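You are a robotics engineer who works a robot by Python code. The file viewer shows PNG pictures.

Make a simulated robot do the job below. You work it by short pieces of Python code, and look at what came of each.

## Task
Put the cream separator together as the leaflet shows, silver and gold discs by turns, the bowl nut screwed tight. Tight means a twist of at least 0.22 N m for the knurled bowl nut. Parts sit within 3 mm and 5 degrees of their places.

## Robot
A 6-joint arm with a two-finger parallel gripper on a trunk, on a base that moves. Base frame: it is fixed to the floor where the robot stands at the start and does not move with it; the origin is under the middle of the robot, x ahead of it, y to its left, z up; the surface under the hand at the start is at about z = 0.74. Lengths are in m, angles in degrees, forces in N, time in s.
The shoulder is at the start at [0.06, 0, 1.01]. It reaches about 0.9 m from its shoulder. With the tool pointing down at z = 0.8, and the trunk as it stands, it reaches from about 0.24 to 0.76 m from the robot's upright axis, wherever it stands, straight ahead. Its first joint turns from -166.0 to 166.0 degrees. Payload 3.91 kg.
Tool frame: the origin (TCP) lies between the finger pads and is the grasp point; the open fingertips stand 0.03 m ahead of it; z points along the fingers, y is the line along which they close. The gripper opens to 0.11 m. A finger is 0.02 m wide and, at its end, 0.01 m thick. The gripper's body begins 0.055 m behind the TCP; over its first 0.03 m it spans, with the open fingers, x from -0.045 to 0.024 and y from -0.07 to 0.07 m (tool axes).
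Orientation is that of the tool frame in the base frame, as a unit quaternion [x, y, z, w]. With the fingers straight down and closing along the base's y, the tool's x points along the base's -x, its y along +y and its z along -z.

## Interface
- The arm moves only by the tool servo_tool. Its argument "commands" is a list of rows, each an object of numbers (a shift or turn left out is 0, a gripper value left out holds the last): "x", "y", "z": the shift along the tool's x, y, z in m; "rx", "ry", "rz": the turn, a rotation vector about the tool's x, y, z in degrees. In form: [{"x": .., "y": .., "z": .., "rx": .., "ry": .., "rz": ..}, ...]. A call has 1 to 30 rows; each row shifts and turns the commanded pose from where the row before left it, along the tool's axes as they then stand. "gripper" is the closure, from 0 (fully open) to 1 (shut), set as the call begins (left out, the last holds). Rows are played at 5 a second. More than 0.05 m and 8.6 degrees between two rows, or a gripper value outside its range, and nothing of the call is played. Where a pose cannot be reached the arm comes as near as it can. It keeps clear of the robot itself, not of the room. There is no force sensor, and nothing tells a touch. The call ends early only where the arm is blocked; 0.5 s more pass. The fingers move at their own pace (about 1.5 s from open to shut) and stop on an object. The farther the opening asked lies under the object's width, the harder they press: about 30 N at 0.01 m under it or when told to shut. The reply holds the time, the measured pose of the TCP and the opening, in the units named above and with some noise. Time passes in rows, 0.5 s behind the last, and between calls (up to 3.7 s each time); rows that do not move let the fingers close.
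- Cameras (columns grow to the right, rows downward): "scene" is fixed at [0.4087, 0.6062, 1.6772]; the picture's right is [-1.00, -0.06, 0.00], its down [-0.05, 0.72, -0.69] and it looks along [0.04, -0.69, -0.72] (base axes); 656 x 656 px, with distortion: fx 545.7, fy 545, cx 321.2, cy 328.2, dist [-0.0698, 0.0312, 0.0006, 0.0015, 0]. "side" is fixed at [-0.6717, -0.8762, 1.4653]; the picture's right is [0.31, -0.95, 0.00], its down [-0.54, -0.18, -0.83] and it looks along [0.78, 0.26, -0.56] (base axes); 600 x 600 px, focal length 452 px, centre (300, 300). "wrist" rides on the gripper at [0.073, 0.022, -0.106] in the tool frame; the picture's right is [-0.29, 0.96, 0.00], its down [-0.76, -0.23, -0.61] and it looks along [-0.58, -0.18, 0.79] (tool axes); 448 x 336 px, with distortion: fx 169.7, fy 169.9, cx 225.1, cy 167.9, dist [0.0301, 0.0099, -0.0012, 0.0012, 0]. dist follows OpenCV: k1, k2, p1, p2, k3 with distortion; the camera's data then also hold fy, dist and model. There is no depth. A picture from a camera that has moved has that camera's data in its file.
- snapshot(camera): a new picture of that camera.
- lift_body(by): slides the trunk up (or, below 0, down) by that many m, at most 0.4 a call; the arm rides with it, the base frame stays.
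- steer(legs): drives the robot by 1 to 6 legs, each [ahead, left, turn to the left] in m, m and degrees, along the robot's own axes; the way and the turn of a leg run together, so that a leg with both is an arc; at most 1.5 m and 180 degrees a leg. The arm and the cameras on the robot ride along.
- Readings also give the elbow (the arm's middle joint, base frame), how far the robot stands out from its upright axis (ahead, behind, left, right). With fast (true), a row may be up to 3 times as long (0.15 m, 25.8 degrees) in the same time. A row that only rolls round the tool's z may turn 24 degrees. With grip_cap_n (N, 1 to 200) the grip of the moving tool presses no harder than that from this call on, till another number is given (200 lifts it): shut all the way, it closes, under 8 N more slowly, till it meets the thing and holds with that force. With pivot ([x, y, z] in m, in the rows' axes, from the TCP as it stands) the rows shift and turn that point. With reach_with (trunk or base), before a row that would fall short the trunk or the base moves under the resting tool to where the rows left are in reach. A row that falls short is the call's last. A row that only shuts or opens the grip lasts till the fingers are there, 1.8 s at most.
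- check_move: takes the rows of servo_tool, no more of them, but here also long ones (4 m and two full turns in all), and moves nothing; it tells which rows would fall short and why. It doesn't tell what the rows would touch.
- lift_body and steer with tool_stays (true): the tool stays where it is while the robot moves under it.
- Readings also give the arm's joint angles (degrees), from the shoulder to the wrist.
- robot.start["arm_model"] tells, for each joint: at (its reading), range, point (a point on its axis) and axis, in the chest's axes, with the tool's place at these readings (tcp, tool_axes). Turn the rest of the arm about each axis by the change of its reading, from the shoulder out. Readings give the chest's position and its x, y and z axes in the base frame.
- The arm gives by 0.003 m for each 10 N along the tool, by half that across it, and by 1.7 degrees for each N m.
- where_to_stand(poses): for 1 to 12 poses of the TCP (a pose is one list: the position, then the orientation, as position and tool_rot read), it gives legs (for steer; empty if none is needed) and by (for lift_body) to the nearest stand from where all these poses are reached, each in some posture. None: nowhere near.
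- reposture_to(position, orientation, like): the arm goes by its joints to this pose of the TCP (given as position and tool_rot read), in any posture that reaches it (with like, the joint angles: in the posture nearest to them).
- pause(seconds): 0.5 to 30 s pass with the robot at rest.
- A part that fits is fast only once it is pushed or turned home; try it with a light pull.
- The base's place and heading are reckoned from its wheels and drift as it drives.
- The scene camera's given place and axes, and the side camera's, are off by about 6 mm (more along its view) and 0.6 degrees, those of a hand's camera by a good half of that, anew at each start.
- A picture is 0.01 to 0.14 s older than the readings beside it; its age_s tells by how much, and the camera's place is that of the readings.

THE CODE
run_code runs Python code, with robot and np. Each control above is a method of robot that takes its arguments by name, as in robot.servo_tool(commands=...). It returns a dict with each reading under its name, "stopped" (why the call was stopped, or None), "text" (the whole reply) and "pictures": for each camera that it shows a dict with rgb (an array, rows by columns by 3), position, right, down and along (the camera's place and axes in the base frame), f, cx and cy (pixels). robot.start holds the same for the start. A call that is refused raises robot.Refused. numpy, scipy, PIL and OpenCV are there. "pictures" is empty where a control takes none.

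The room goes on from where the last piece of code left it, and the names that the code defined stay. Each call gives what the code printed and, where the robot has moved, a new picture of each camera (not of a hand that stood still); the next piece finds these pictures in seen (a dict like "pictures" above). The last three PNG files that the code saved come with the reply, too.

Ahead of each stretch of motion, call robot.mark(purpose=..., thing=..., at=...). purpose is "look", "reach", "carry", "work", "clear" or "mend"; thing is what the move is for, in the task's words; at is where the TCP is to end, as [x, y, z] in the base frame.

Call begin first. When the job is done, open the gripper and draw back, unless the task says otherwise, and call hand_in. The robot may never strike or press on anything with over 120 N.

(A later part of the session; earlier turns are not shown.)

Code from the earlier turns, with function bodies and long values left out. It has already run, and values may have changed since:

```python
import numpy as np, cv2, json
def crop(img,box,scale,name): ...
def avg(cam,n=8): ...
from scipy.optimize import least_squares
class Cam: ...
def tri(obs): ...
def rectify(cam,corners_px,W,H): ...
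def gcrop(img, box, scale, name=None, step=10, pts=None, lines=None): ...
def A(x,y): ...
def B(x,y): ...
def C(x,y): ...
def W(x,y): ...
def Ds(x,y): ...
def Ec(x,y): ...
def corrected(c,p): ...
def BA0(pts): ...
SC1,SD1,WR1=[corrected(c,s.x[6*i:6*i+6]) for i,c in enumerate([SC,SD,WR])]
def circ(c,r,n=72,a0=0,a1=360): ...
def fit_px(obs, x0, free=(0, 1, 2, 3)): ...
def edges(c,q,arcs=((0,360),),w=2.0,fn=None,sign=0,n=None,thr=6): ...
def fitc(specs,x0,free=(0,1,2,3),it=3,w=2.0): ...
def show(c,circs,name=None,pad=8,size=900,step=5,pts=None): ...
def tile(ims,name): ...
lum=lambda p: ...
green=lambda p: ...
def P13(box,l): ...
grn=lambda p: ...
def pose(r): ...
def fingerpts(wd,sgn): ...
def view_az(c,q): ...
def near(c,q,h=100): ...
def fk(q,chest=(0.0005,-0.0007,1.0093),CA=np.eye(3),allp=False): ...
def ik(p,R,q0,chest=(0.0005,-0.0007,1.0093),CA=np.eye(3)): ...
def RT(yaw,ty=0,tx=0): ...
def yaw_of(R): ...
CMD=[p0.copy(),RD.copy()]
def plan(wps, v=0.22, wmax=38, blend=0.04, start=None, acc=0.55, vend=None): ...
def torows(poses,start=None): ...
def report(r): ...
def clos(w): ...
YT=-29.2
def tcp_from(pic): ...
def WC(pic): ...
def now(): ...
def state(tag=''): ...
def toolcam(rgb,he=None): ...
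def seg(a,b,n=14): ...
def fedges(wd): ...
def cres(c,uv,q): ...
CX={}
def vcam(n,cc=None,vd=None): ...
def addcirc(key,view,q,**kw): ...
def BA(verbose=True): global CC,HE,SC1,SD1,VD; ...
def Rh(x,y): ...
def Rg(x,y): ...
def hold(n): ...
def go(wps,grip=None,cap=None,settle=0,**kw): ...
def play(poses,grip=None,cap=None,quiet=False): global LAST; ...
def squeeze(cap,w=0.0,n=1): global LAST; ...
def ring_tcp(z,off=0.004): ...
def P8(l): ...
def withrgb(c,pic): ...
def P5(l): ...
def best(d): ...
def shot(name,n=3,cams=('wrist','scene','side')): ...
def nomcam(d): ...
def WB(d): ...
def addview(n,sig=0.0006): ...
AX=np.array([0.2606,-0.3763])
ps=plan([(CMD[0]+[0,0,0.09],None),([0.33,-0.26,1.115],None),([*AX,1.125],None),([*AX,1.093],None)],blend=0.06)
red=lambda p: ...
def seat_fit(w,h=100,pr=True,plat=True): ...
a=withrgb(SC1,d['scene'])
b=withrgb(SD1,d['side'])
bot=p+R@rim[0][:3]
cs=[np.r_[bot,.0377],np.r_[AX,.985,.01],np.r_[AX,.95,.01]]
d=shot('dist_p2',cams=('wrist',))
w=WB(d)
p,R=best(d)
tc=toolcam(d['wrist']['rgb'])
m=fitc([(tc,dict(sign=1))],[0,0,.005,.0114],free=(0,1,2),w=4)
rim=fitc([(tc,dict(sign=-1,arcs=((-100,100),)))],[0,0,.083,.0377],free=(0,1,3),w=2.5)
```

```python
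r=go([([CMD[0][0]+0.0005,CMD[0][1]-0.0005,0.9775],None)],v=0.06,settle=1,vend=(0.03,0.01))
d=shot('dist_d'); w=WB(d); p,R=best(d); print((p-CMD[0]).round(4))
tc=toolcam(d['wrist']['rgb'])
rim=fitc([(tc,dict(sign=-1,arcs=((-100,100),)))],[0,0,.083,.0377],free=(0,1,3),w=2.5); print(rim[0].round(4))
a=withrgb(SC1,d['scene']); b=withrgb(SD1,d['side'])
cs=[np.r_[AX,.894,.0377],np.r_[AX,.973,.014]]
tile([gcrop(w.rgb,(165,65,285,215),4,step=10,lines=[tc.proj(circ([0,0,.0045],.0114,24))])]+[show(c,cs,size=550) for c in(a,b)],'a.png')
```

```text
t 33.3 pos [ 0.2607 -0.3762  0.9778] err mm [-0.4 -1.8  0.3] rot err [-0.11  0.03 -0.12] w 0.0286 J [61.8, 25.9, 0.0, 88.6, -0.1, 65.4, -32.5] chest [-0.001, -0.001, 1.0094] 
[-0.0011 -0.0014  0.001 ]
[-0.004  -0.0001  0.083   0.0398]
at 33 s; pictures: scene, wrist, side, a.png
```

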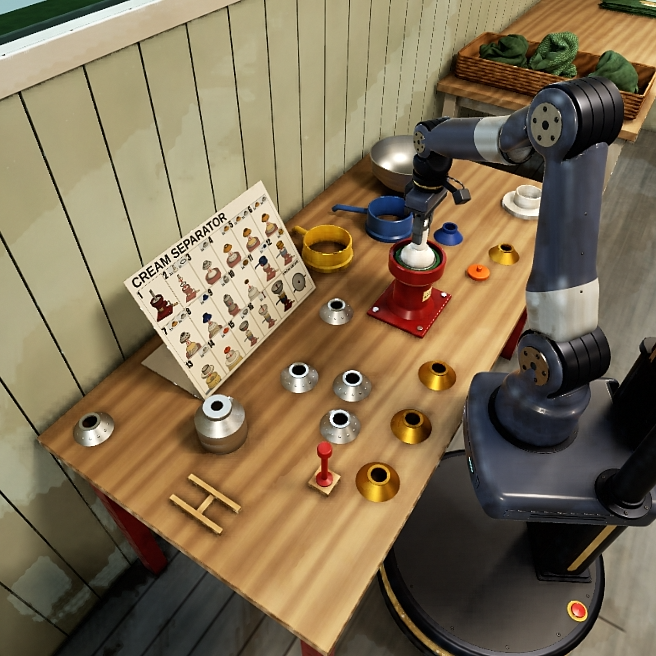

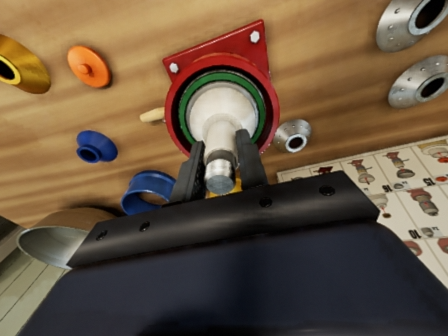

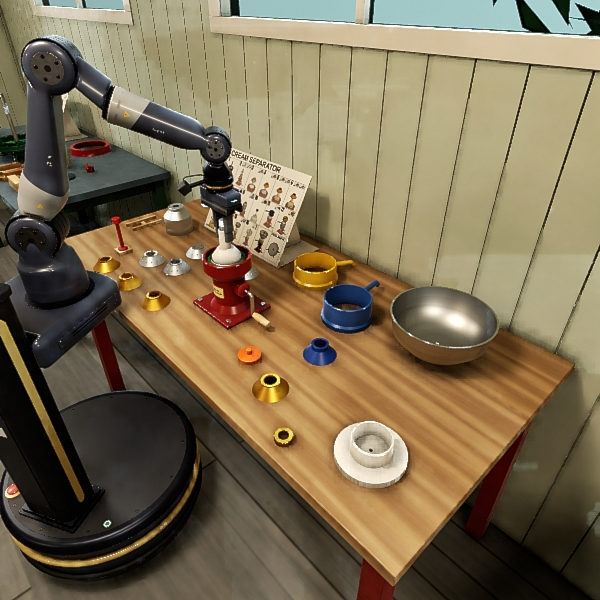

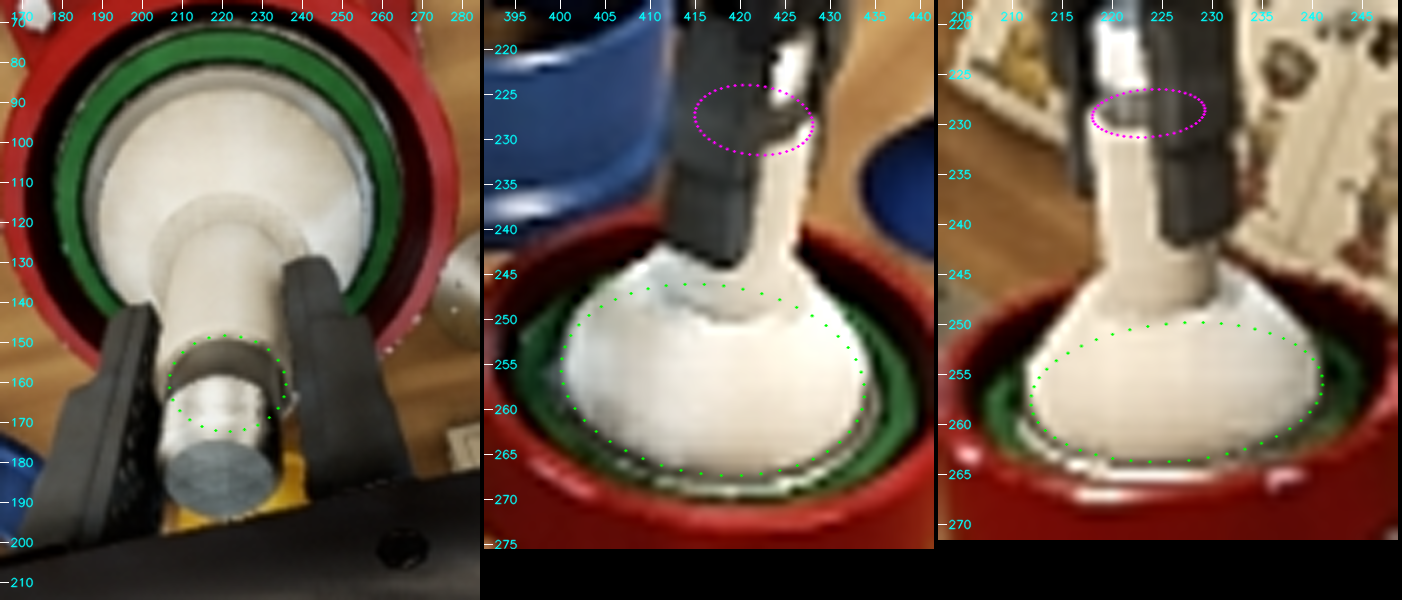

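```python
robot.mark(purpose='clear',thing='white distributor',at=[AX[0],AX[1],1.05])
squeeze(20,0.062,n=1)
q=CX['s2_h']
robot.mark(purpose='reach',thing='first silver disc',at=[q[0],q[1],0.792])
ps=plan([(CMD[0]+[0,0,0.085],None),([0.33,-0.25,1.04],None),([q[0],q[1],0.90],None),([q[0],q[1],0.812],None)],blend=0.04)
r=play(ps+[ps[-1]]*2)
d=shot('s2_h',n=5); w=WB(d); p,R=best(d); print((p-CMD[0]).round(4))
gcrop(w.rgb,(150,60,448,200),5,'a.png',step=10)
```

```text
t 34.3 pos [ 0.2609 -0.375   0.9762] err mm [-0.2 -0.6 -1.3] rot err [-0.08  0.14 -0.12] w 0.0625 J [61.7, 26.1, 0.0, 88.7, -0.1, 65.2, -32.4] chest [-0.0007, -0.0008, 1.0093] 
t 37.6 pos [ 0.3956 -0.1236  0.8122] err mm [ 1.1 -1.1  0.2] rot err [-0.08  0.14 -0.12] w 0.0625 J [20.3, 37.7, 0.0, 109.3, -0.2, 33.1, 9.2] chest [-0.0003, -0.0003, 1.0093] 
[-0.0002 -0.0014  0.0004]
at 38 s; pictures: scene, wrist, side, a.png
```

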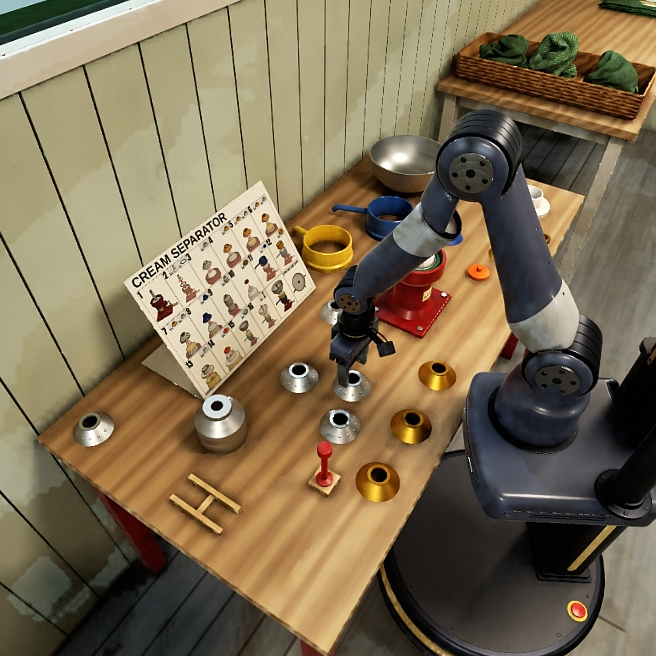

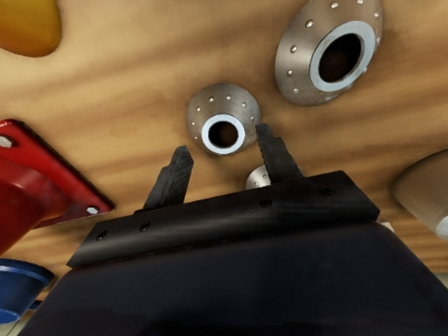

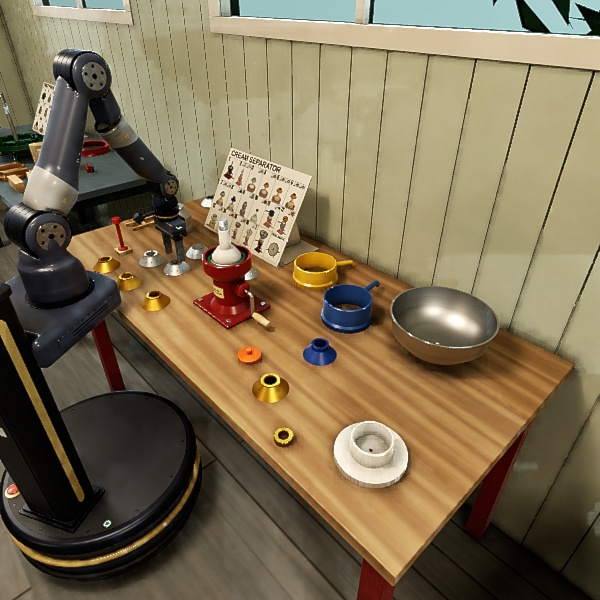

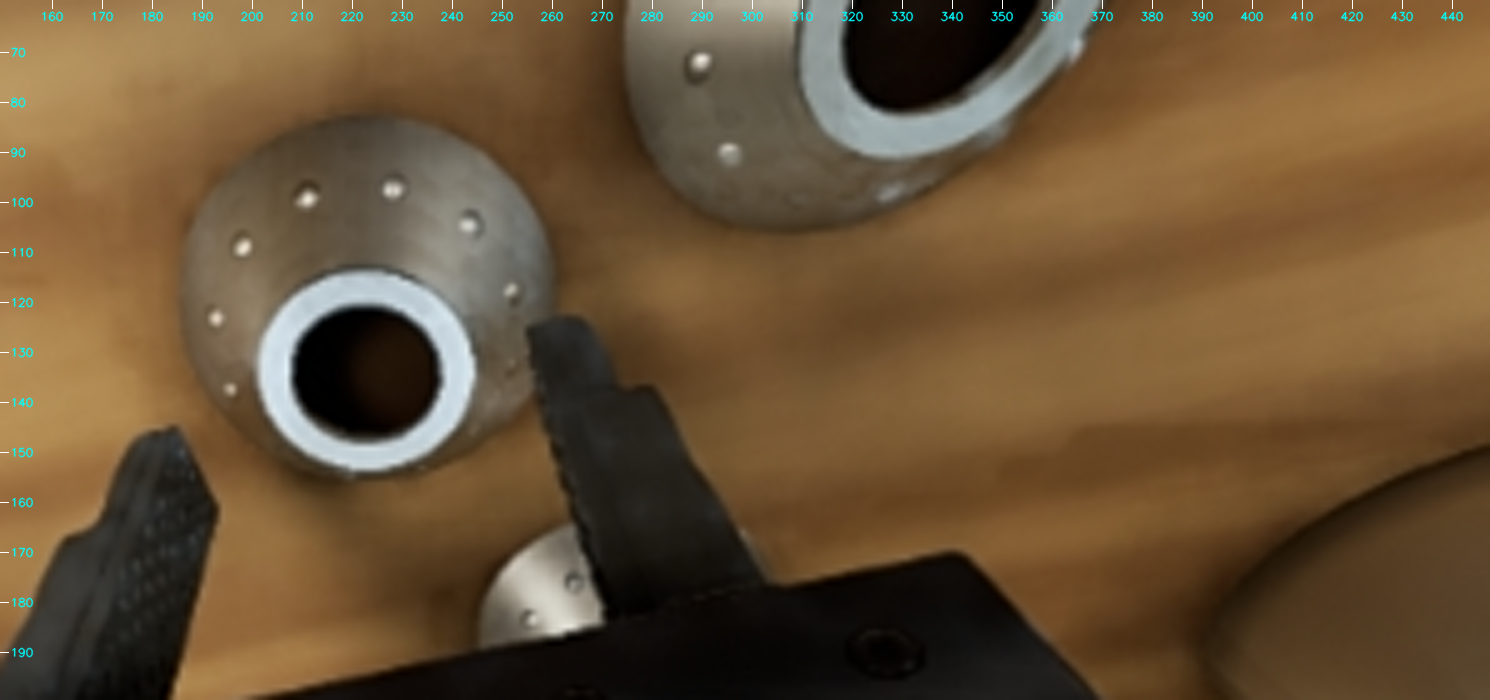

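```python
addview('s2_h')
blue=lambda p:p[:,2]
for k in('s2','s3'):
    addcirc(k+'_h','s2_h',CX[k+'_h'],sign=1,w=2.5)
    for v in('s2_h','dist_h'):
        addcirc(k+'_c',v,np.r_[CX[k+'_h'][:3],.0213],sign=-1,w=2,fn=blue)
BA()
for k in('s2_h','s2_c','s3_h','s3_c','sptop','plat'): print(k,CX[k].round(4))
w=vcam('s2_h'); w2=vcam('dist_h')
for k in('s2','s3'):
  for c in (w,w2):
    print(k,fitc([(c,dict(arcs=near(c,CX[k+'_h'],100)))],np.r_[CX[k+'_h'][:2],.74,.0412],free=(2,3),w=3)[:2])
q=CX['s2_c']; q3=CX['s3_c']
g=lambda im:(255*(im/255.)**0.75).astype(np.uint8)
tile([gcrop(g(w2.rgb),(33,105,105,162),12,step=5,lines=[w2.proj(circ(q[:3],q[3],24)),w2.proj(circ(q[:3]-[0,0,.003],q[3],24))]),gcrop(g(w.rgb),(272,0,385,110),6,step=10,lines=[w.proj(circ(q3[:3],q3[3],24)),w.proj(circ(q3[:3]-[0,0,.003],q3[3],24))])],'a.png')
```

```text
s2_h s2_h [ 0.394  -0.1229  0.7653  0.0147] 0.11 72
s2_c s2_h [ 0.3942 -0.123   0.7653  0.021 ] 0.13 72
s2_c dist_h [ 0.3945 -0.1224  0.7653  0.0206] 0.35 68
s3_h s2_h [ 0.4158 -0.0193  0.7647  0.015 ] 0.15 71
s3_c s2_h [ 0.4159 -0.0193  0.7647  0.0209] 0.21 71
s3_c dist_h [ 0.416  -0.0194  0.7647  0.021 ] 0.18 69
[0.23 0.08 0.03] [-2.1 -7.  12.8]
[-0.18 -0.26 -0.12] [1.9 1.5 2. ]
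[-0.05 -0.04 -0.09] [ 2.4 -1.4  1.1]
cost 108.5344279595108 2978 {'start': [-0.0, 0.0, 0.0], 'ring_h': [-0.1, -0.8, 0.5], 'ring_g': [0.2, -0.8, 0.2], 'ring_p': [0.2, -0.2, 0.2], 'dist_h': [-0.2, 0.5, -0.1], 's2_h': [0.3, 0.0, -0.4]}
fingers [[-0.2, -0.2], [0.6, 0.1], [-0.5, -0.2], [0.1, 0.5]]
s2_h [ 0.3943 -0.1227  0.7653  0.0147]
s2_c [ 0.3944 -0.1228  0.7653  0.0208]
s3_h [ 0.4158 -0.0194  0.7649  0.0148]
s3_c [ 0.4159 -0.0195  0.765   0.0209]
sptop [ 0.2606 -0.3762  0.9996  0.0091]
plat [ 0.2605 -0.3765  0.8932  0.0416]
s2 (array([ 0.39432364, -0.12273125,  0.739606  ,  0.04103519]), np.float64(0.32501522712655917))
s2 (array([ 0.39432364, -0.12273125,  0.73935583,  0.0412542 ]), np.float64(0.2556423405585296))
s3 (array([ 0.41582002, -0.01941186,  0.73931669,  0.0412421 ]), np.float64(0.43532848455865175))
s3 (array([ 0.41582002, -0.01941186,  0.73897574,  0.0413432 ]), np.float64(0.22140273097508106))
at 38 s; pictures: a.png
```

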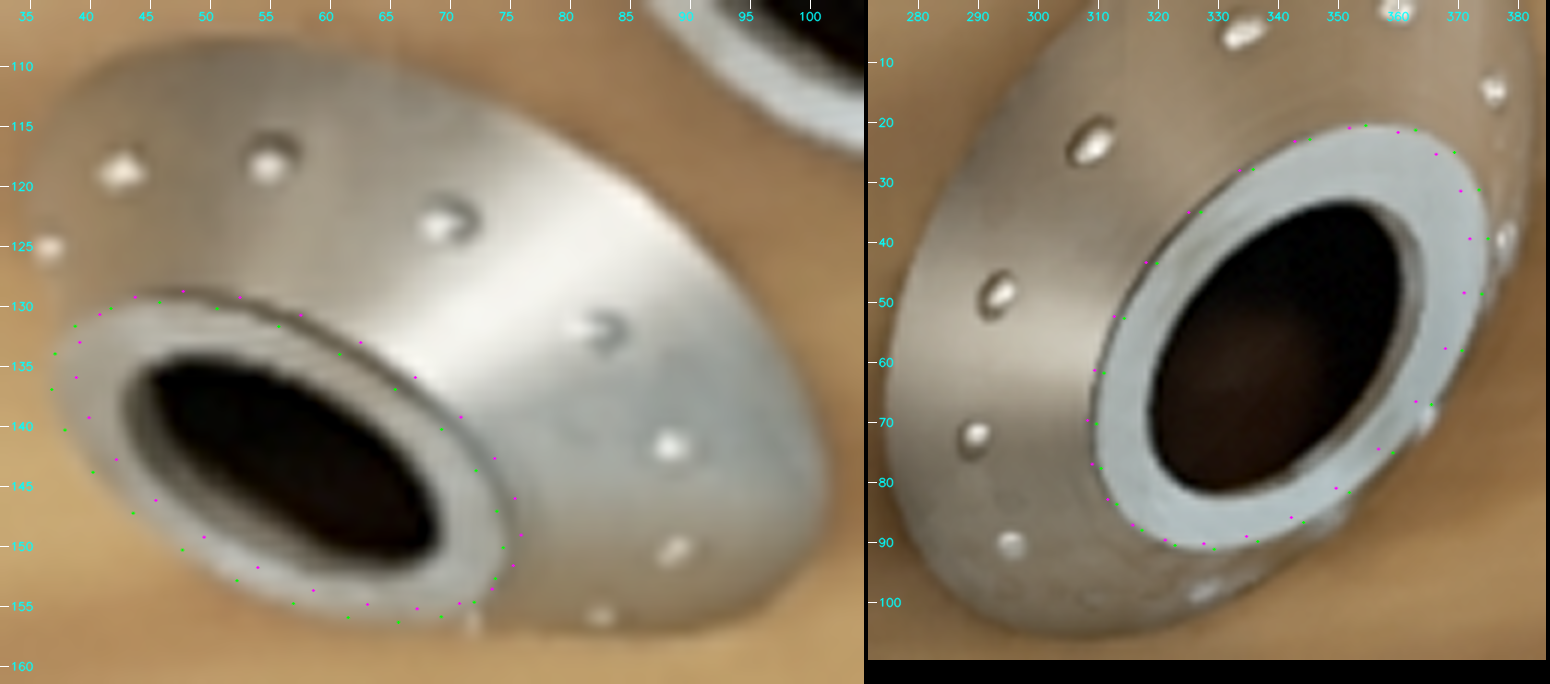

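```python
r=go([([CMD[0][0]-0.0002,CMD[0][1]+0.0011,0.7915],None)],v=0.04,grip=clos(0.054),settle=1)
r=squeeze(10)
d=shot('s2_g',cams=('wrist',)); p,R=best(d); print((p-CMD[0]).round(4))
def inhand(d,x0=(0,0,.0275),pr=True,rh=.0148):
    tc=toolcam(d['wrist']['rgb'])
    h=fitc([(tc,dict(sign=1))],[*x0,rh],free=(0,1,2),w=3)
    rim=fitc([(tc,dict(arcs=((-75,75),)))],[h[0][0],h[0][1],h[0][2]+.026,.0412],free=(0,1),w=3)
    if pr: print('hole',(h[0]*1000).round(1),round(h[1],2),'rim',(rim[0]*1000).round(1),round(rim[1],2))
    return tc,h[0],rim[0]
tc,h,rim=inhand(d)
gcrop(g(tc.rgb),(170,80,280,185),7,'a.png',step=10,lines=[tc.proj(circ(h[:3],h[3],24)),tc.proj(circ(rim[:3],rim[3],24))])
```

```text
t 39.3 pos [ 0.3941 -0.121   0.7907] err mm [-0.2  0.4 -0.8] rot err [-0.11  0.03 -0.12] w 0.0545 J [19.9, 41.1, 0.0, 109.5, -0.1, 29.4, 9.5] chest [-0.0002, -0.0003, 1.0093] 
t 41.4 pos [ 0.3947 -0.1205  0.7945] err mm [0.4 0.9 3. ] rot err [-0.14 -0.08 -0.23] w 0.0411 J [20.0, 40.6, 0.0, 109.5, -0.3, 29.7, 9.6] chest [0.0007, 0.0013, 1.0113] 
[0.0006 0.0004 0.0036]
hole [-0.2 -0.2 29.5 14.8] 0.12 rim [-0.  -0.2 55.5 41.2] 0.34
at 41 s; pictures: scene, wrist, side, a.png
```

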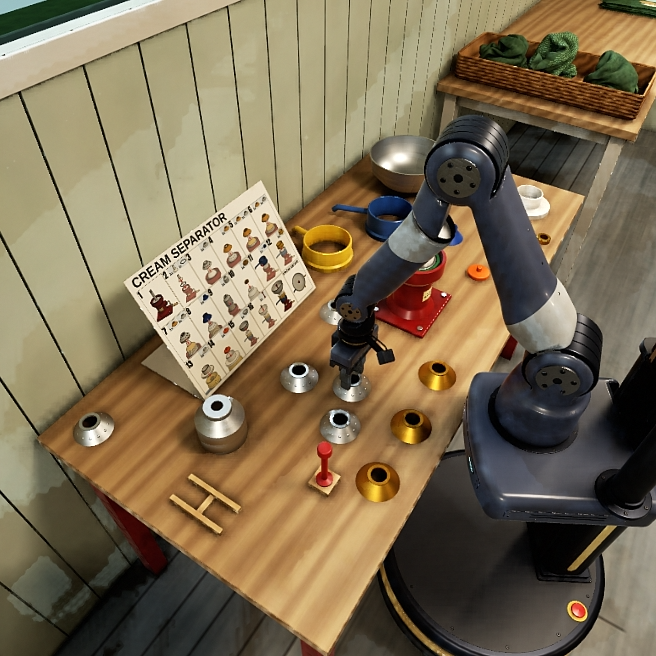

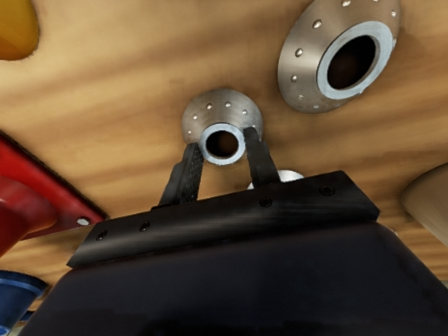

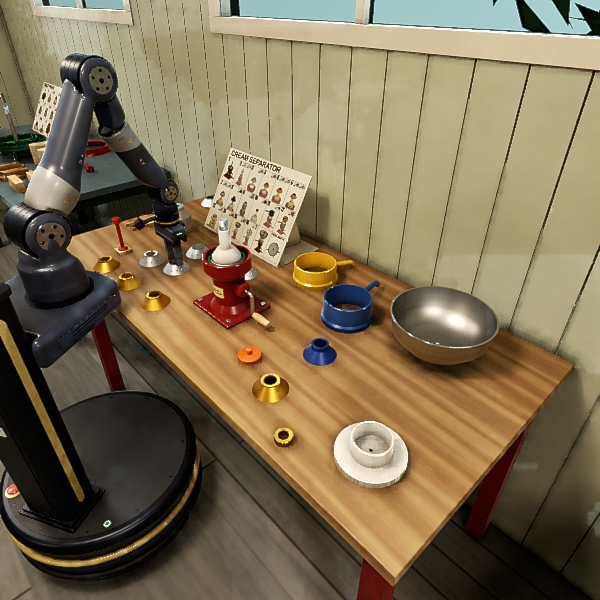

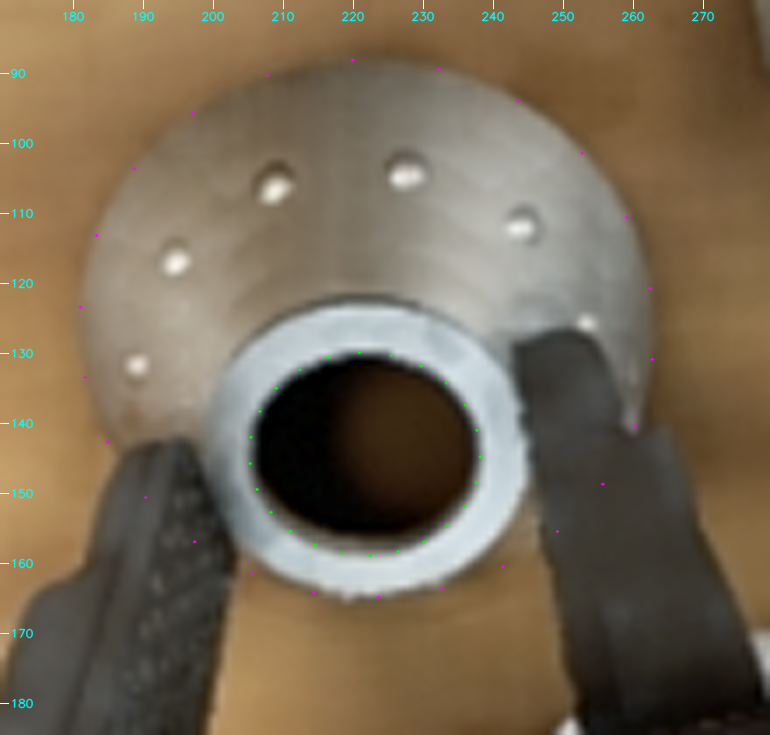

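```python
robot.mark(purpose='carry',thing='first silver disc',at=[AX[0],AX[1],0.95])
r=go([(CMD[0]+[0,0,0.022],None)],v=0.04)
d=shot('s2_l',cams=('wrist',)); tc,h,rim=inhand(d)
gcrop(g(tc.rgb),(170,80,280,185),5,'a.png',step=10,lines=[tc.proj(circ(h[:3],h[3],24)),tc.proj(circ(rim[:3],rim[3],24))])
```

```text
t 42.4 pos [ 0.3934 -0.1213  0.8134] err mm [-0.9  0.1 -0.1] rot err [-0.3   0.2  -0.12] w 0.041 J [19.9, 37.5, 0.0, 109.6, -0.3, 32.9, 9.7] chest [0.001, 0.0012, 1.0112] 
hole [ 0.1 -0.1 29.  14.8] 0.12 rim [ 0.  -0.1 55.  41.2] 0.13
at 42 s; pictures: scene, wrist, side, a.png
```

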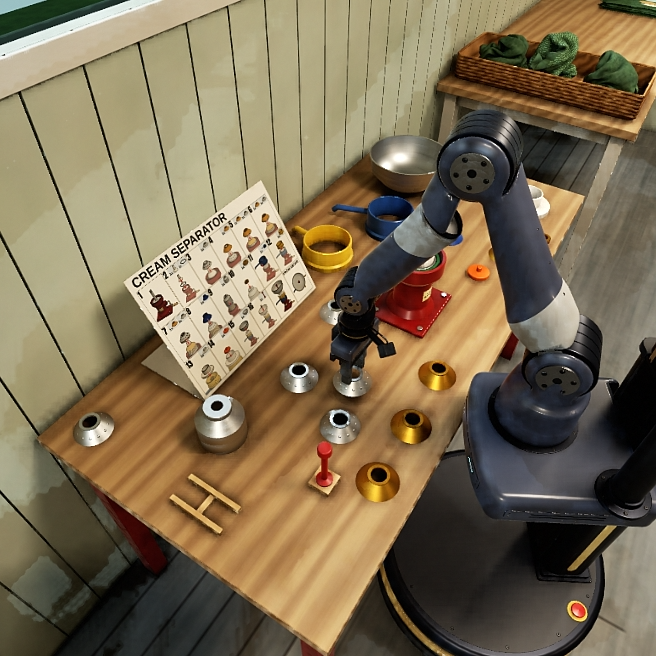

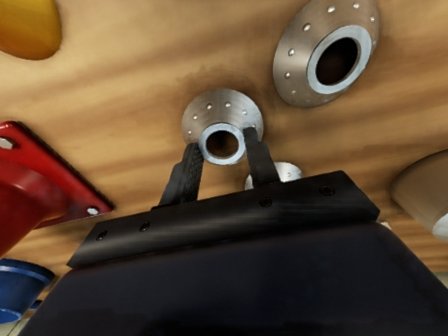

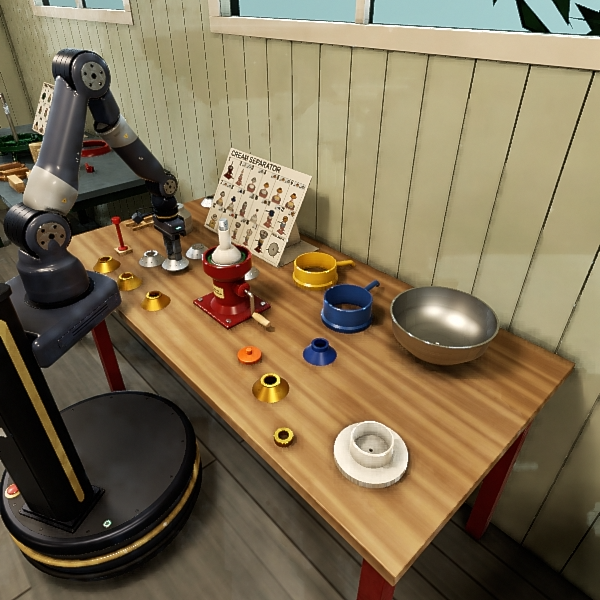

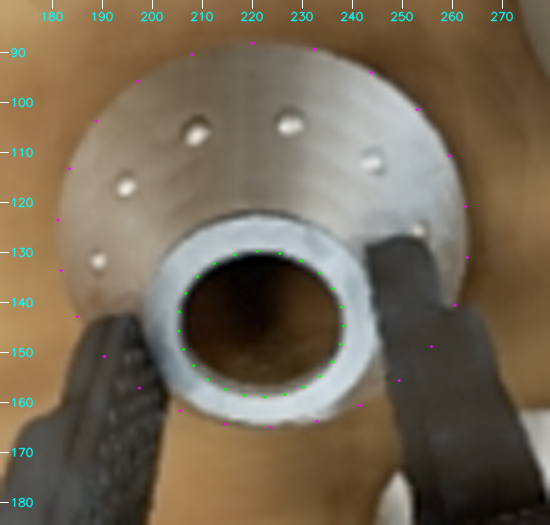

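```python
def to_spindle(zstop,off=(0.0006,0.0012),ztop=1.085,via=None,v=0.2):
    a=np.r_[AX+off,0]
    c=CMD[0]; dirv=(c[:2]-a[:2]); dirv/=np.linalg.norm(dirv)
    wp=[(c+[0,0,0.06],None)]+(via or [])+[(np.r_[a[:2]+dirv*0.09,ztop-0.003],None),(a+[0,0,ztop],None),(a+[0,0,zstop],None)]
    ps=plan(wp,v=v,blend=0.04,vend=(0.07,ztop-zstop))
    return ps
ps=to_spindle(1.013)
print(np.round([p for p,R in ps],3)[-14:])
r=play(ps+[ps[-1]]*2)
d=shot('s2_p',cams=('wrist',)); p,R=best(d); print((p-CMD[0]).round(4))
tc=toolcam(d['wrist']['rgb'])
gcrop(g(tc.rgb),(170,70,280,185),8,'a.png',step=10,lines=[tc.proj(circ(h[:3],h[3],24)),tc.proj(circ([0,0,1.013-.9996],.0091,24)),tc.proj(circ([0,0,1.013-.973],.014,24))])
```

```text
[[ 0.359 -0.188  0.954]
 [ 0.347 -0.212  0.982]
 [ 0.335 -0.235  1.01 ]
 [ 0.322 -0.259  1.038]
 [ 0.31  -0.283  1.065]
 [ 0.295 -0.311  1.08 ]
 [ 0.277 -0.345  1.084]
 [ 0.267 -0.365  1.078]
 [ 0.263 -0.371  1.071]
 [ 0.262 -0.374  1.061]
 [ 0.261 -0.375  1.049]
 [ 0.261 -0.375  1.035]
 [ 0.261 -0.375  1.022]
 [ 0.261 -0.375  1.013]]
t 46.9 pos [ 0.2604 -0.3773  1.0136] err mm [-0.8 -2.2  0.6] rot err [ 0.06  0.22 -0.12] w 0.0225 J [61.9, 23.6, 0.0, 85.3, -0.2, 71.2, -32.4] chest [0.0001, -0.0009, 1.0096] 
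[-0.0013 -0.0018  0.0003]
at 47 s; pictures: scene, wrist, side, a.png
```

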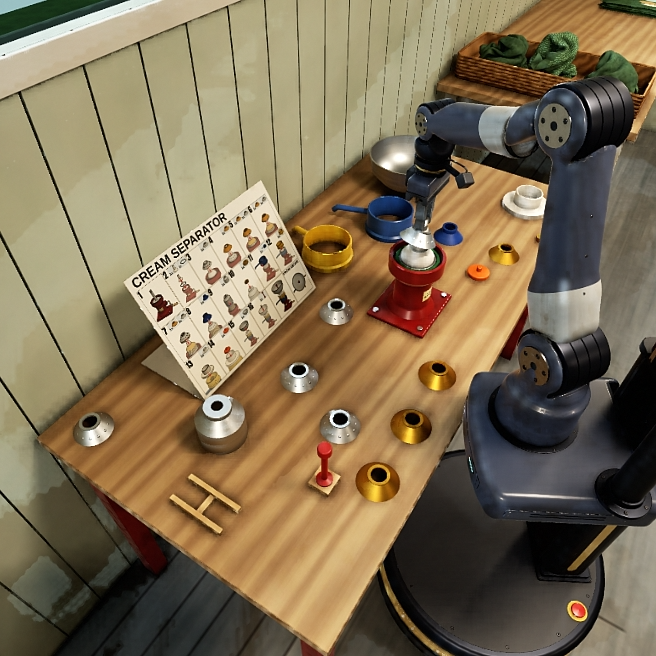

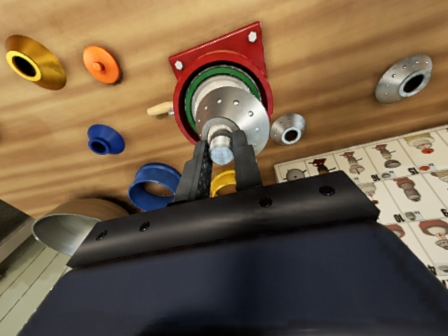

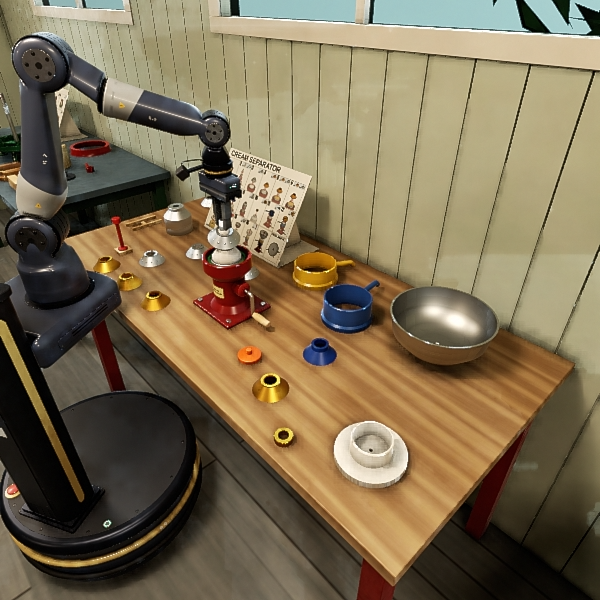

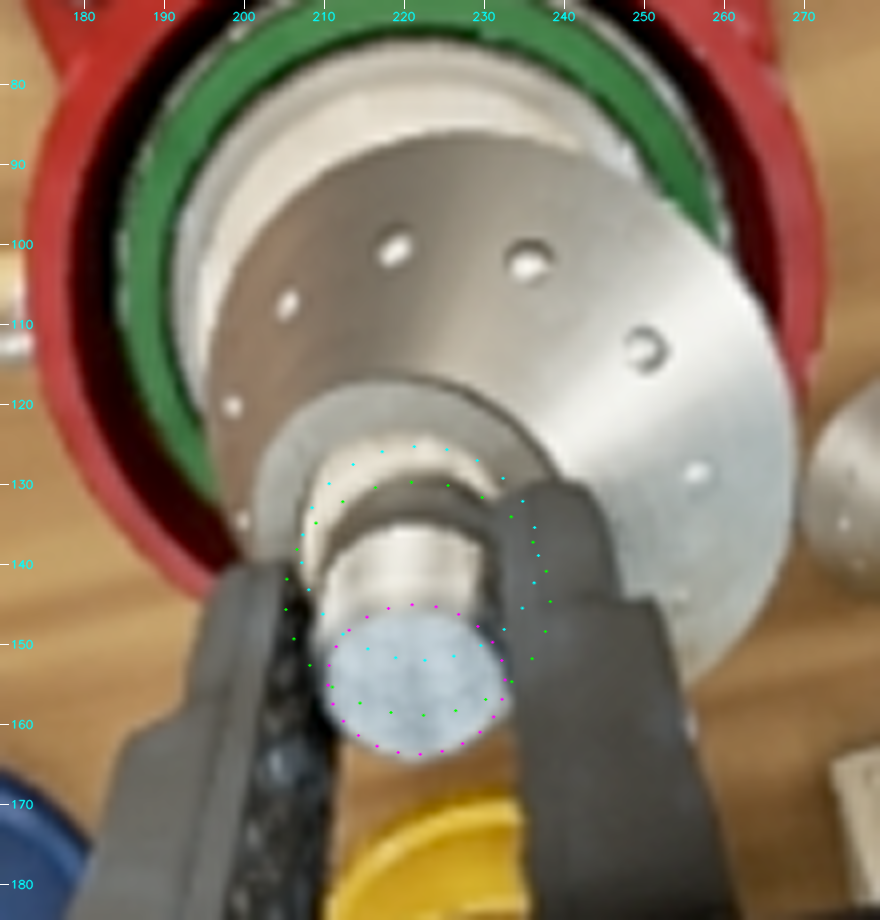

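```python
d=shot('s2_p',n=5)
a=withrgb(SC1,d['scene']); b=withrgb(SD1,d['side'])
cs=[np.r_[AX,.973,.014],np.r_[AX,.9996,.0091]]
tile([gcrop(a.rgb,(392,195,452,265),11,step=5,lines=[a.proj(circ(q[:3],q[3],16)) for q in cs]),gcrop(b.rgb,(200,205,252,265),13,step=5,lines=[b.proj(circ(q[:3],q[3],16)) for q in cs])],'a.png')
```

```text
at 47 s; pictures: a.png
```

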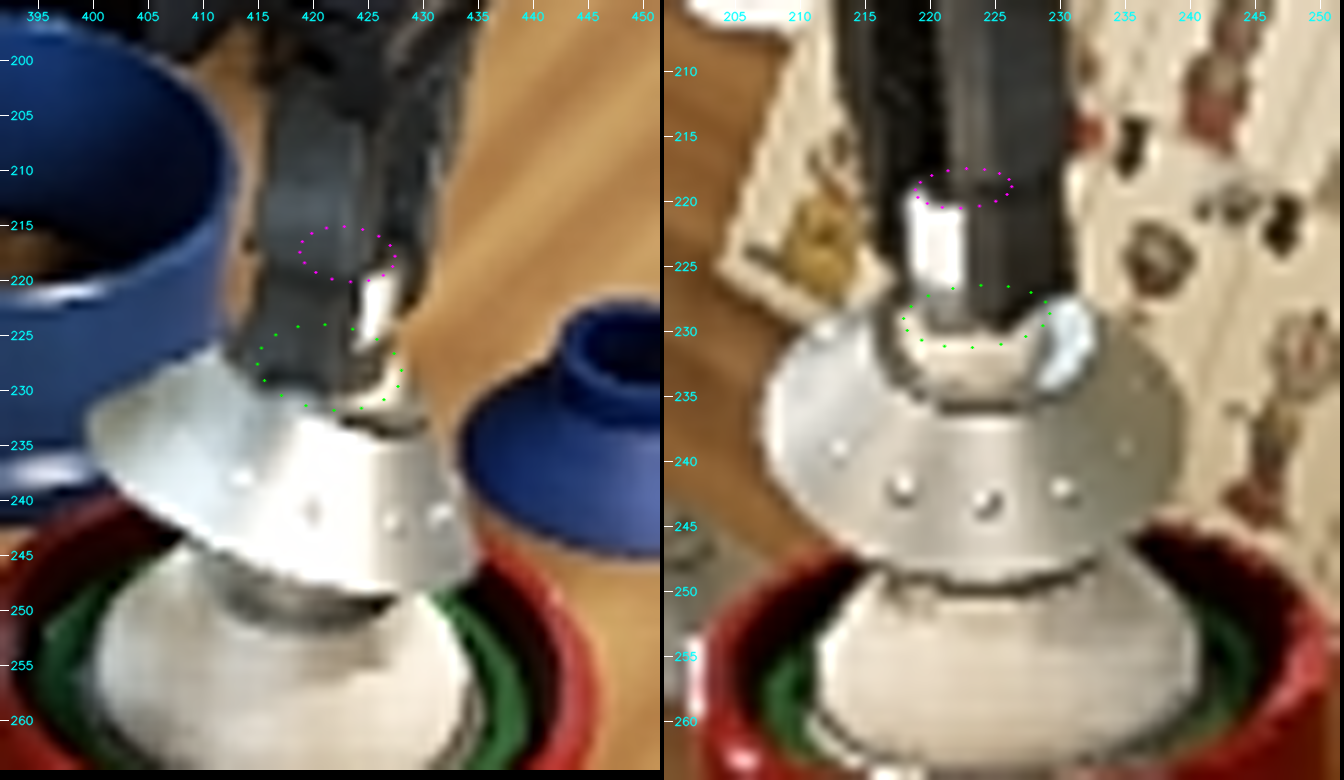

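```python
w=WB(d)
def circ3(c,nrm,r,n=360):
    nrm=np.array(nrm)/np.linalg.norm(nrm); e1=np.cross([0,1,0],nrm); e1/=np.linalg.norm(e1); e2=np.cross(nrm,e1)
    t=np.linspace(0,2*np.pi,n,endpoint=False); return np.array(c)+r*(np.cos(t)[:,None]*e1+np.sin(t)[:,None]*e2)
def d2curve(L,uv):
    i=np.argmin(((L[None]-uv[:,None])**2).sum(2),1); t=L[(i+1)%len(L)]-L[i-1]; t/=np.linalg.norm(t,axis=1,keepdims=True); e=uv-L[i]
    return e[:,0]*t[:,1]-e[:,1]*t[:,0]
def PB(x0,y0,sc,l,dx=0): return np.array([[x0+(x-dx+.5)/sc-.5,y0+(y+.5)/sc-.5] for x,y in l])
obs=[(w,0,.0412,PB(170,70,8,[(207,400),(225,290),(280,205),(360,150),(460,130),(570,148),(660,200),(740,280),(785,380),(797,480),(780,580),(740,650),(710,680)])),
(w,.026,.021,PB(170,70,8,[(256,520),(262,460),(300,405),(350,382),(400,379),(460,396),(520,438),(550,478)])),
(w,.026,.015,PB(170,70,8,[(303,530),(312,480),(350,445),(400,434),(450,445),(490,475)])),
(a,0,.0412,PB(392,195,11,[(87,425),(110,470),(180,530),(260,570),(350,592),(430,590),(478,555)])),
(b,0,.0412,PB(200,205,13,[(763,420),(780,490),(840,548),(920,577),(1000,582),(1100,555),(1165,505),(1187,440)],dx=664))]
# same-picture offset of the wrist view from the spindle tip
sp=fit_px([(w,PB(170,70,8,[(325,685),(338,640),(370,615),(410,606),(455,614),(492,645),(508,690),(495,728),(460,752),(415,759),(370,748),(338,720)]))],np.r_[AX,.9996,.0091],free=(0,1,3))[0]; print('spindle',sp.round(4))
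w.pos=w.pos+np.r_[AX-sp[:2],0]
def f(x):
    n=np.array([x[3],x[4],1.]); n/=np.linalg.norm(n)
    return np.concatenate([d2curve(c.proj(circ3(x[:3]+n*h,n,r)),uv) for c,h,r,uv in obs])
s2=least_squares(f,[AX[0]+.01,AX[1],.947,-.4,-.1],x_scale=[.001]*3+[.02]*2); x=s2.x; n=np.array([x[3],x[4],1.]); n/=np.linalg.norm(n)
print(x.round(4),np.sqrt(np.mean(s2.fun**2)),'tilt',np.degrees(np.arccos(n[2])),'az of high side',np.degrees(np.arctan2(-n[1],-n[0])),'hub top centre',(x[:3]+n*.026-np.r_[AX,0]).round(4))
rimc=x[:3].copy(); dn=n.copy()
```

```text
spindle [ 0.2603 -0.3774  0.9996  0.0094]
[ 0.2666 -0.3708  0.9465 -0.2821 -0.2521] 0.36607516827143205 tilt 20.722352049177527 az of high side 41.782996611568734 hub top centre [-9.000e-04 -6.000e-04  9.708e-01]
at 47 s; pictures: none, as the robot has not moved
```

```python
robot.mark(purpose='mend',thing='first silver disc',at=[AX[0],AX[1],0.993])
squeeze(10,0.062)
r=go([([CMD[0][0]+0.0006,CMD[0][1]+0.0004,0.994],None)],v=0.025,settle=1)
d=shot('s2_m',n=3)
a=withrgb(SC1,d['scene']); b=withrgb(SD1,d['side'])
tile([gcrop(g(d['wrist']['rgb']),(165,65,285,195),4,step=10),gcrop(a.rgb,(388,205,452,280),8,step=10),gcrop(b.rgb,(200,210,252,272),9,step=10)],'a.png')
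```

```text
t 47.8 pos [ 0.2615 -0.3769  1.0138] err mm [ 0.3 -1.8  0.8] rot err [ 0.06  0.22 -0.09] w 0.0618 J [61.7, 23.5, 0.0, 85.4, -0.2, 71.2, -32.3] chest [0.0003, -0.0005, 1.0096] 
t 49.0 pos [ 0.2617 -0.3744  0.9947] err mm [-0.1  0.3  0.7] rot err [ 0.06  0.22 -0.12] w 0.0618 J [61.7, 24.7, 0.0, 87.2, -0.2, 68.2, -32.2] chest [0.0002, -0.0006, 1.0096]
at 49 s; pictures: scene, wrist, side, a.png
```

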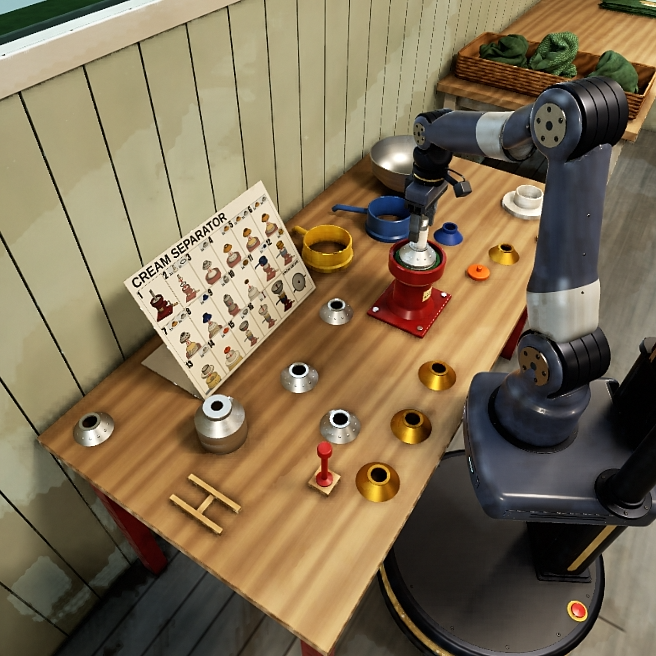

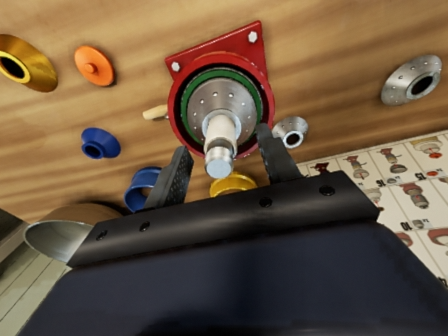

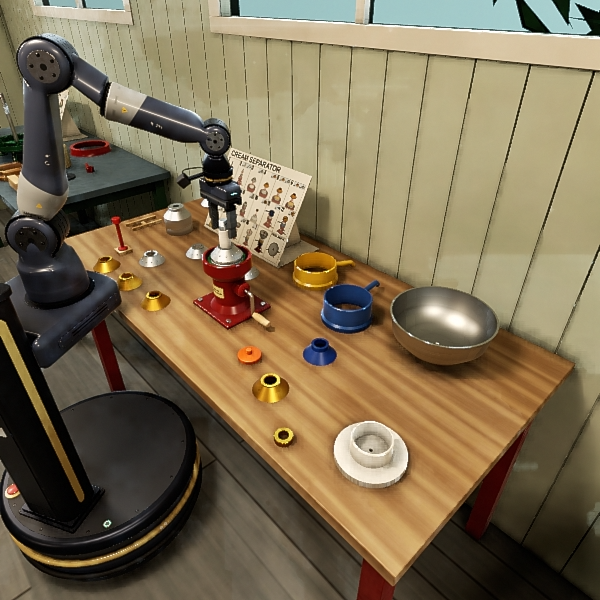

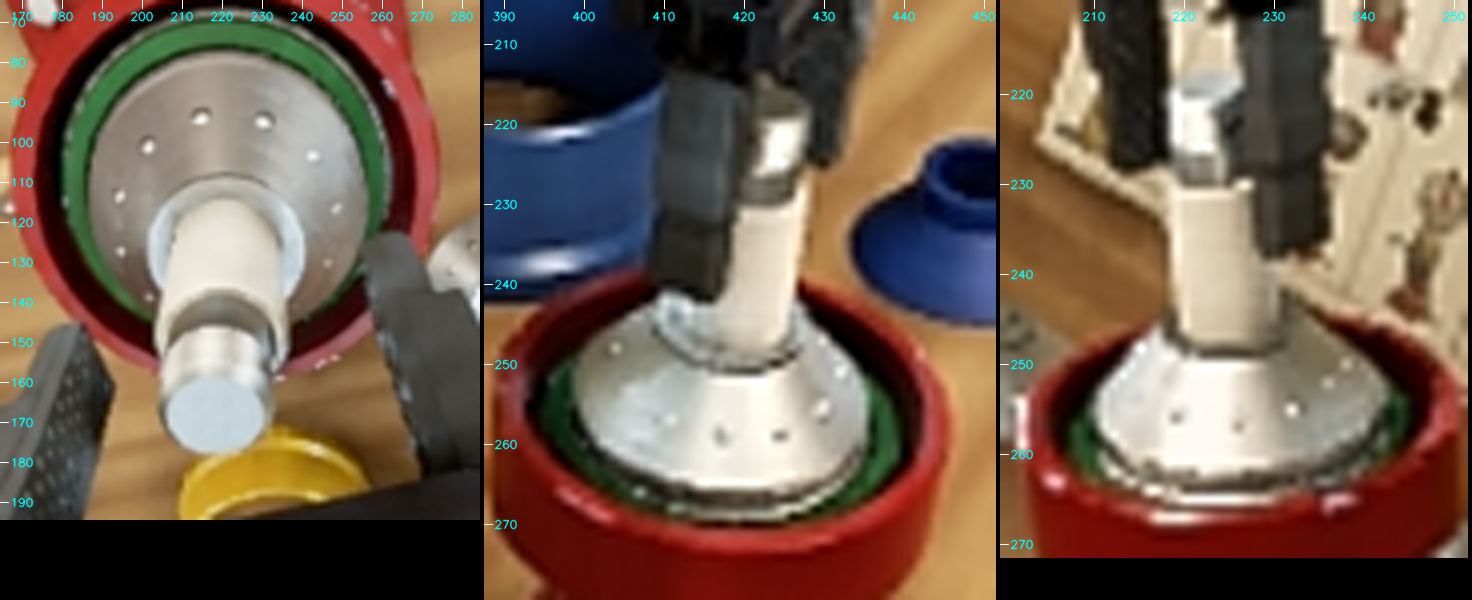

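```python
w=WB(d)
def sptip(w,guess=None,wd=3):
    # spindle tip face: bluish-grey disc
    q=np.r_[AX if guess is None else guess,.9996,.0092]
    return fitc([(w,dict(sign=-1,fn=lambda p:p[:,2]*1.5-p[:,0]))],q,free=(0,1),w=wd)
sp=sptip(w); print('tip',sp[0].round(4),round(sp[1],2))
w.pos=w.pos+np.r_[AX-sp[0][:2],0]
col=fitc([(w,dict(sign=-1,fn=blue,arcs=near(w,AX,125)))],np.r_[AX,.923,.021],free=(0,1,2),w=3); print('collar',col[0].round(4),round(col[1],2))
rim=fitc([(w,dict(arcs=near(w,AX,115)))],np.r_[AX,.897,.0412],free=(0,1,2),w=2); print('rim',rim[0].round(4),round(rim[1],2))
tb=fitc([(w,dict(sign=1,arcs=near(w,AX,70)))],np.r_[AX,.973,.0114],free=(0,1),w=2); print('tube mouth',tb[0].round(4),round(tb[1],2))
for c in(a,b): print(fitc([(c,dict(arcs=near(c,AX,100),sign=-1))],np.r_[AX,.897,.0412],free=(2,),w=2)[:2])
gcrop(g(w.rgb),(180,70,265,185),7,'a.png',step=10,lines=[w.proj(circ(q[:3],q[3],24)) for q in (np.r_[AX,.9996,.0092],col[0],rim[0],np.r_[AX,.973,.0114],np.r_[AX,.973,.014])])
```

```text
tip [ 0.2608 -0.3771  0.9996  0.0092] 0.25
collar [ 0.2611 -0.376   0.9288  0.021 ] 0.17
rim [ 0.2593 -0.3743  0.902   0.0412] 0.44
tube mouth [ 0.2605 -0.3753  0.973   0.0114] 0.54
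(array([ 0.2606    , -0.3763    ,  0.90112416,  0.0412    ]), np.float64(0.2876614762324673))
(array([ 0.2606    , -0.3763    ,  0.90075049,  0.0412    ]), np.float64(0.29485617415857435))
at 49 s; pictures: a.png
```

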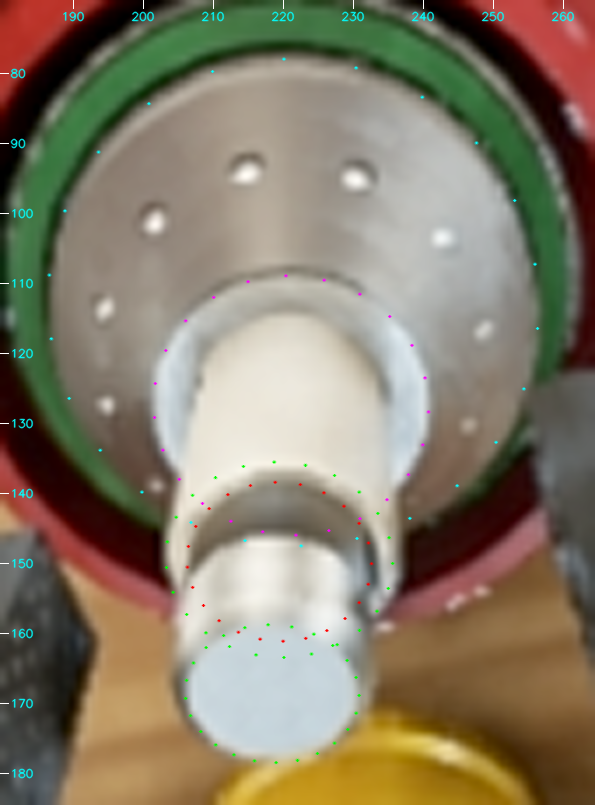

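```python
def approach_disc(q,name,yaw=YT,zh=0.812,check=True,via=None):
    robot.mark(purpose='reach',thing=name,at=[float(q[0]),float(q[1]),0.792])
    c=CMD[0]; dv=np.array(q[:2])-c[:2]; L=np.linalg.norm(dv); dv/=L
    wp=[(np.r_[c[:2],1.058],None),(np.r_[c[:2]+dv*min(0.125,L*0.62),1.045],None)]+(via or [])+[(np.r_[q[:2],0.93],RT(yaw)),(np.r_[q[:2],zh],None)]
    ps=plan(wp,blend=0.03,vend=(0.08,0.03))
    if check:
        t=robot.check_move(commands=torows(ps[:30]))['text']
        if 'every row' not in t: print(t); return None
    return play(ps+[ps[-1]],grip=clos(0.056))
def disc_rel(d,q,rh=.0148):
    w=WB(d); p,R=best(d)
    h=fitc([(w,dict(sign=1))],np.r_[q[:2],0.765,rh],free=(0,1),w=4)
    h3=fitc([(w,dict(sign=1))],h[0],free=(0,1,2),w=2)
    print('hole',h[0].round(4),round(h[1],2),'free z',h3[0][2].round(4),'tcp',p.round(4),'delta',((h[0][:2]-p[:2])*1000).round(1),'dz',round((p[2]-CMD[0][2])*1000,1))
    return h[0][:2]-p[:2],p[2]-CMD[0][2],h[1]
q=CX['g1_h']
r=approach_disc(q,'first gold disc')
if r is not None:
    d=shot('g1_h',cams=('wrist',)); dl,dz,rms=disc_rel(d,q)
```

```text
t 51.9 pos [ 0.2124 -0.1633  0.8125] err mm [2.4 0.1 0.5] rot err [ 0.06  0.22 -0.12] w 0.0558 J [47.2, 27.9, 0.0, 133.3, -0.3, 19.0, -17.5] chest [-0.0004, -0.0007, 1.0106] 
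hole [ 0.2098 -0.1634  0.765   0.0148] 0.18 free z 0.7659 tcp [ 0.2113 -0.1636  0.8132] delta [-1.5  0.2] dz 1.2
at 52 s; pictures: scene, wrist, side
```

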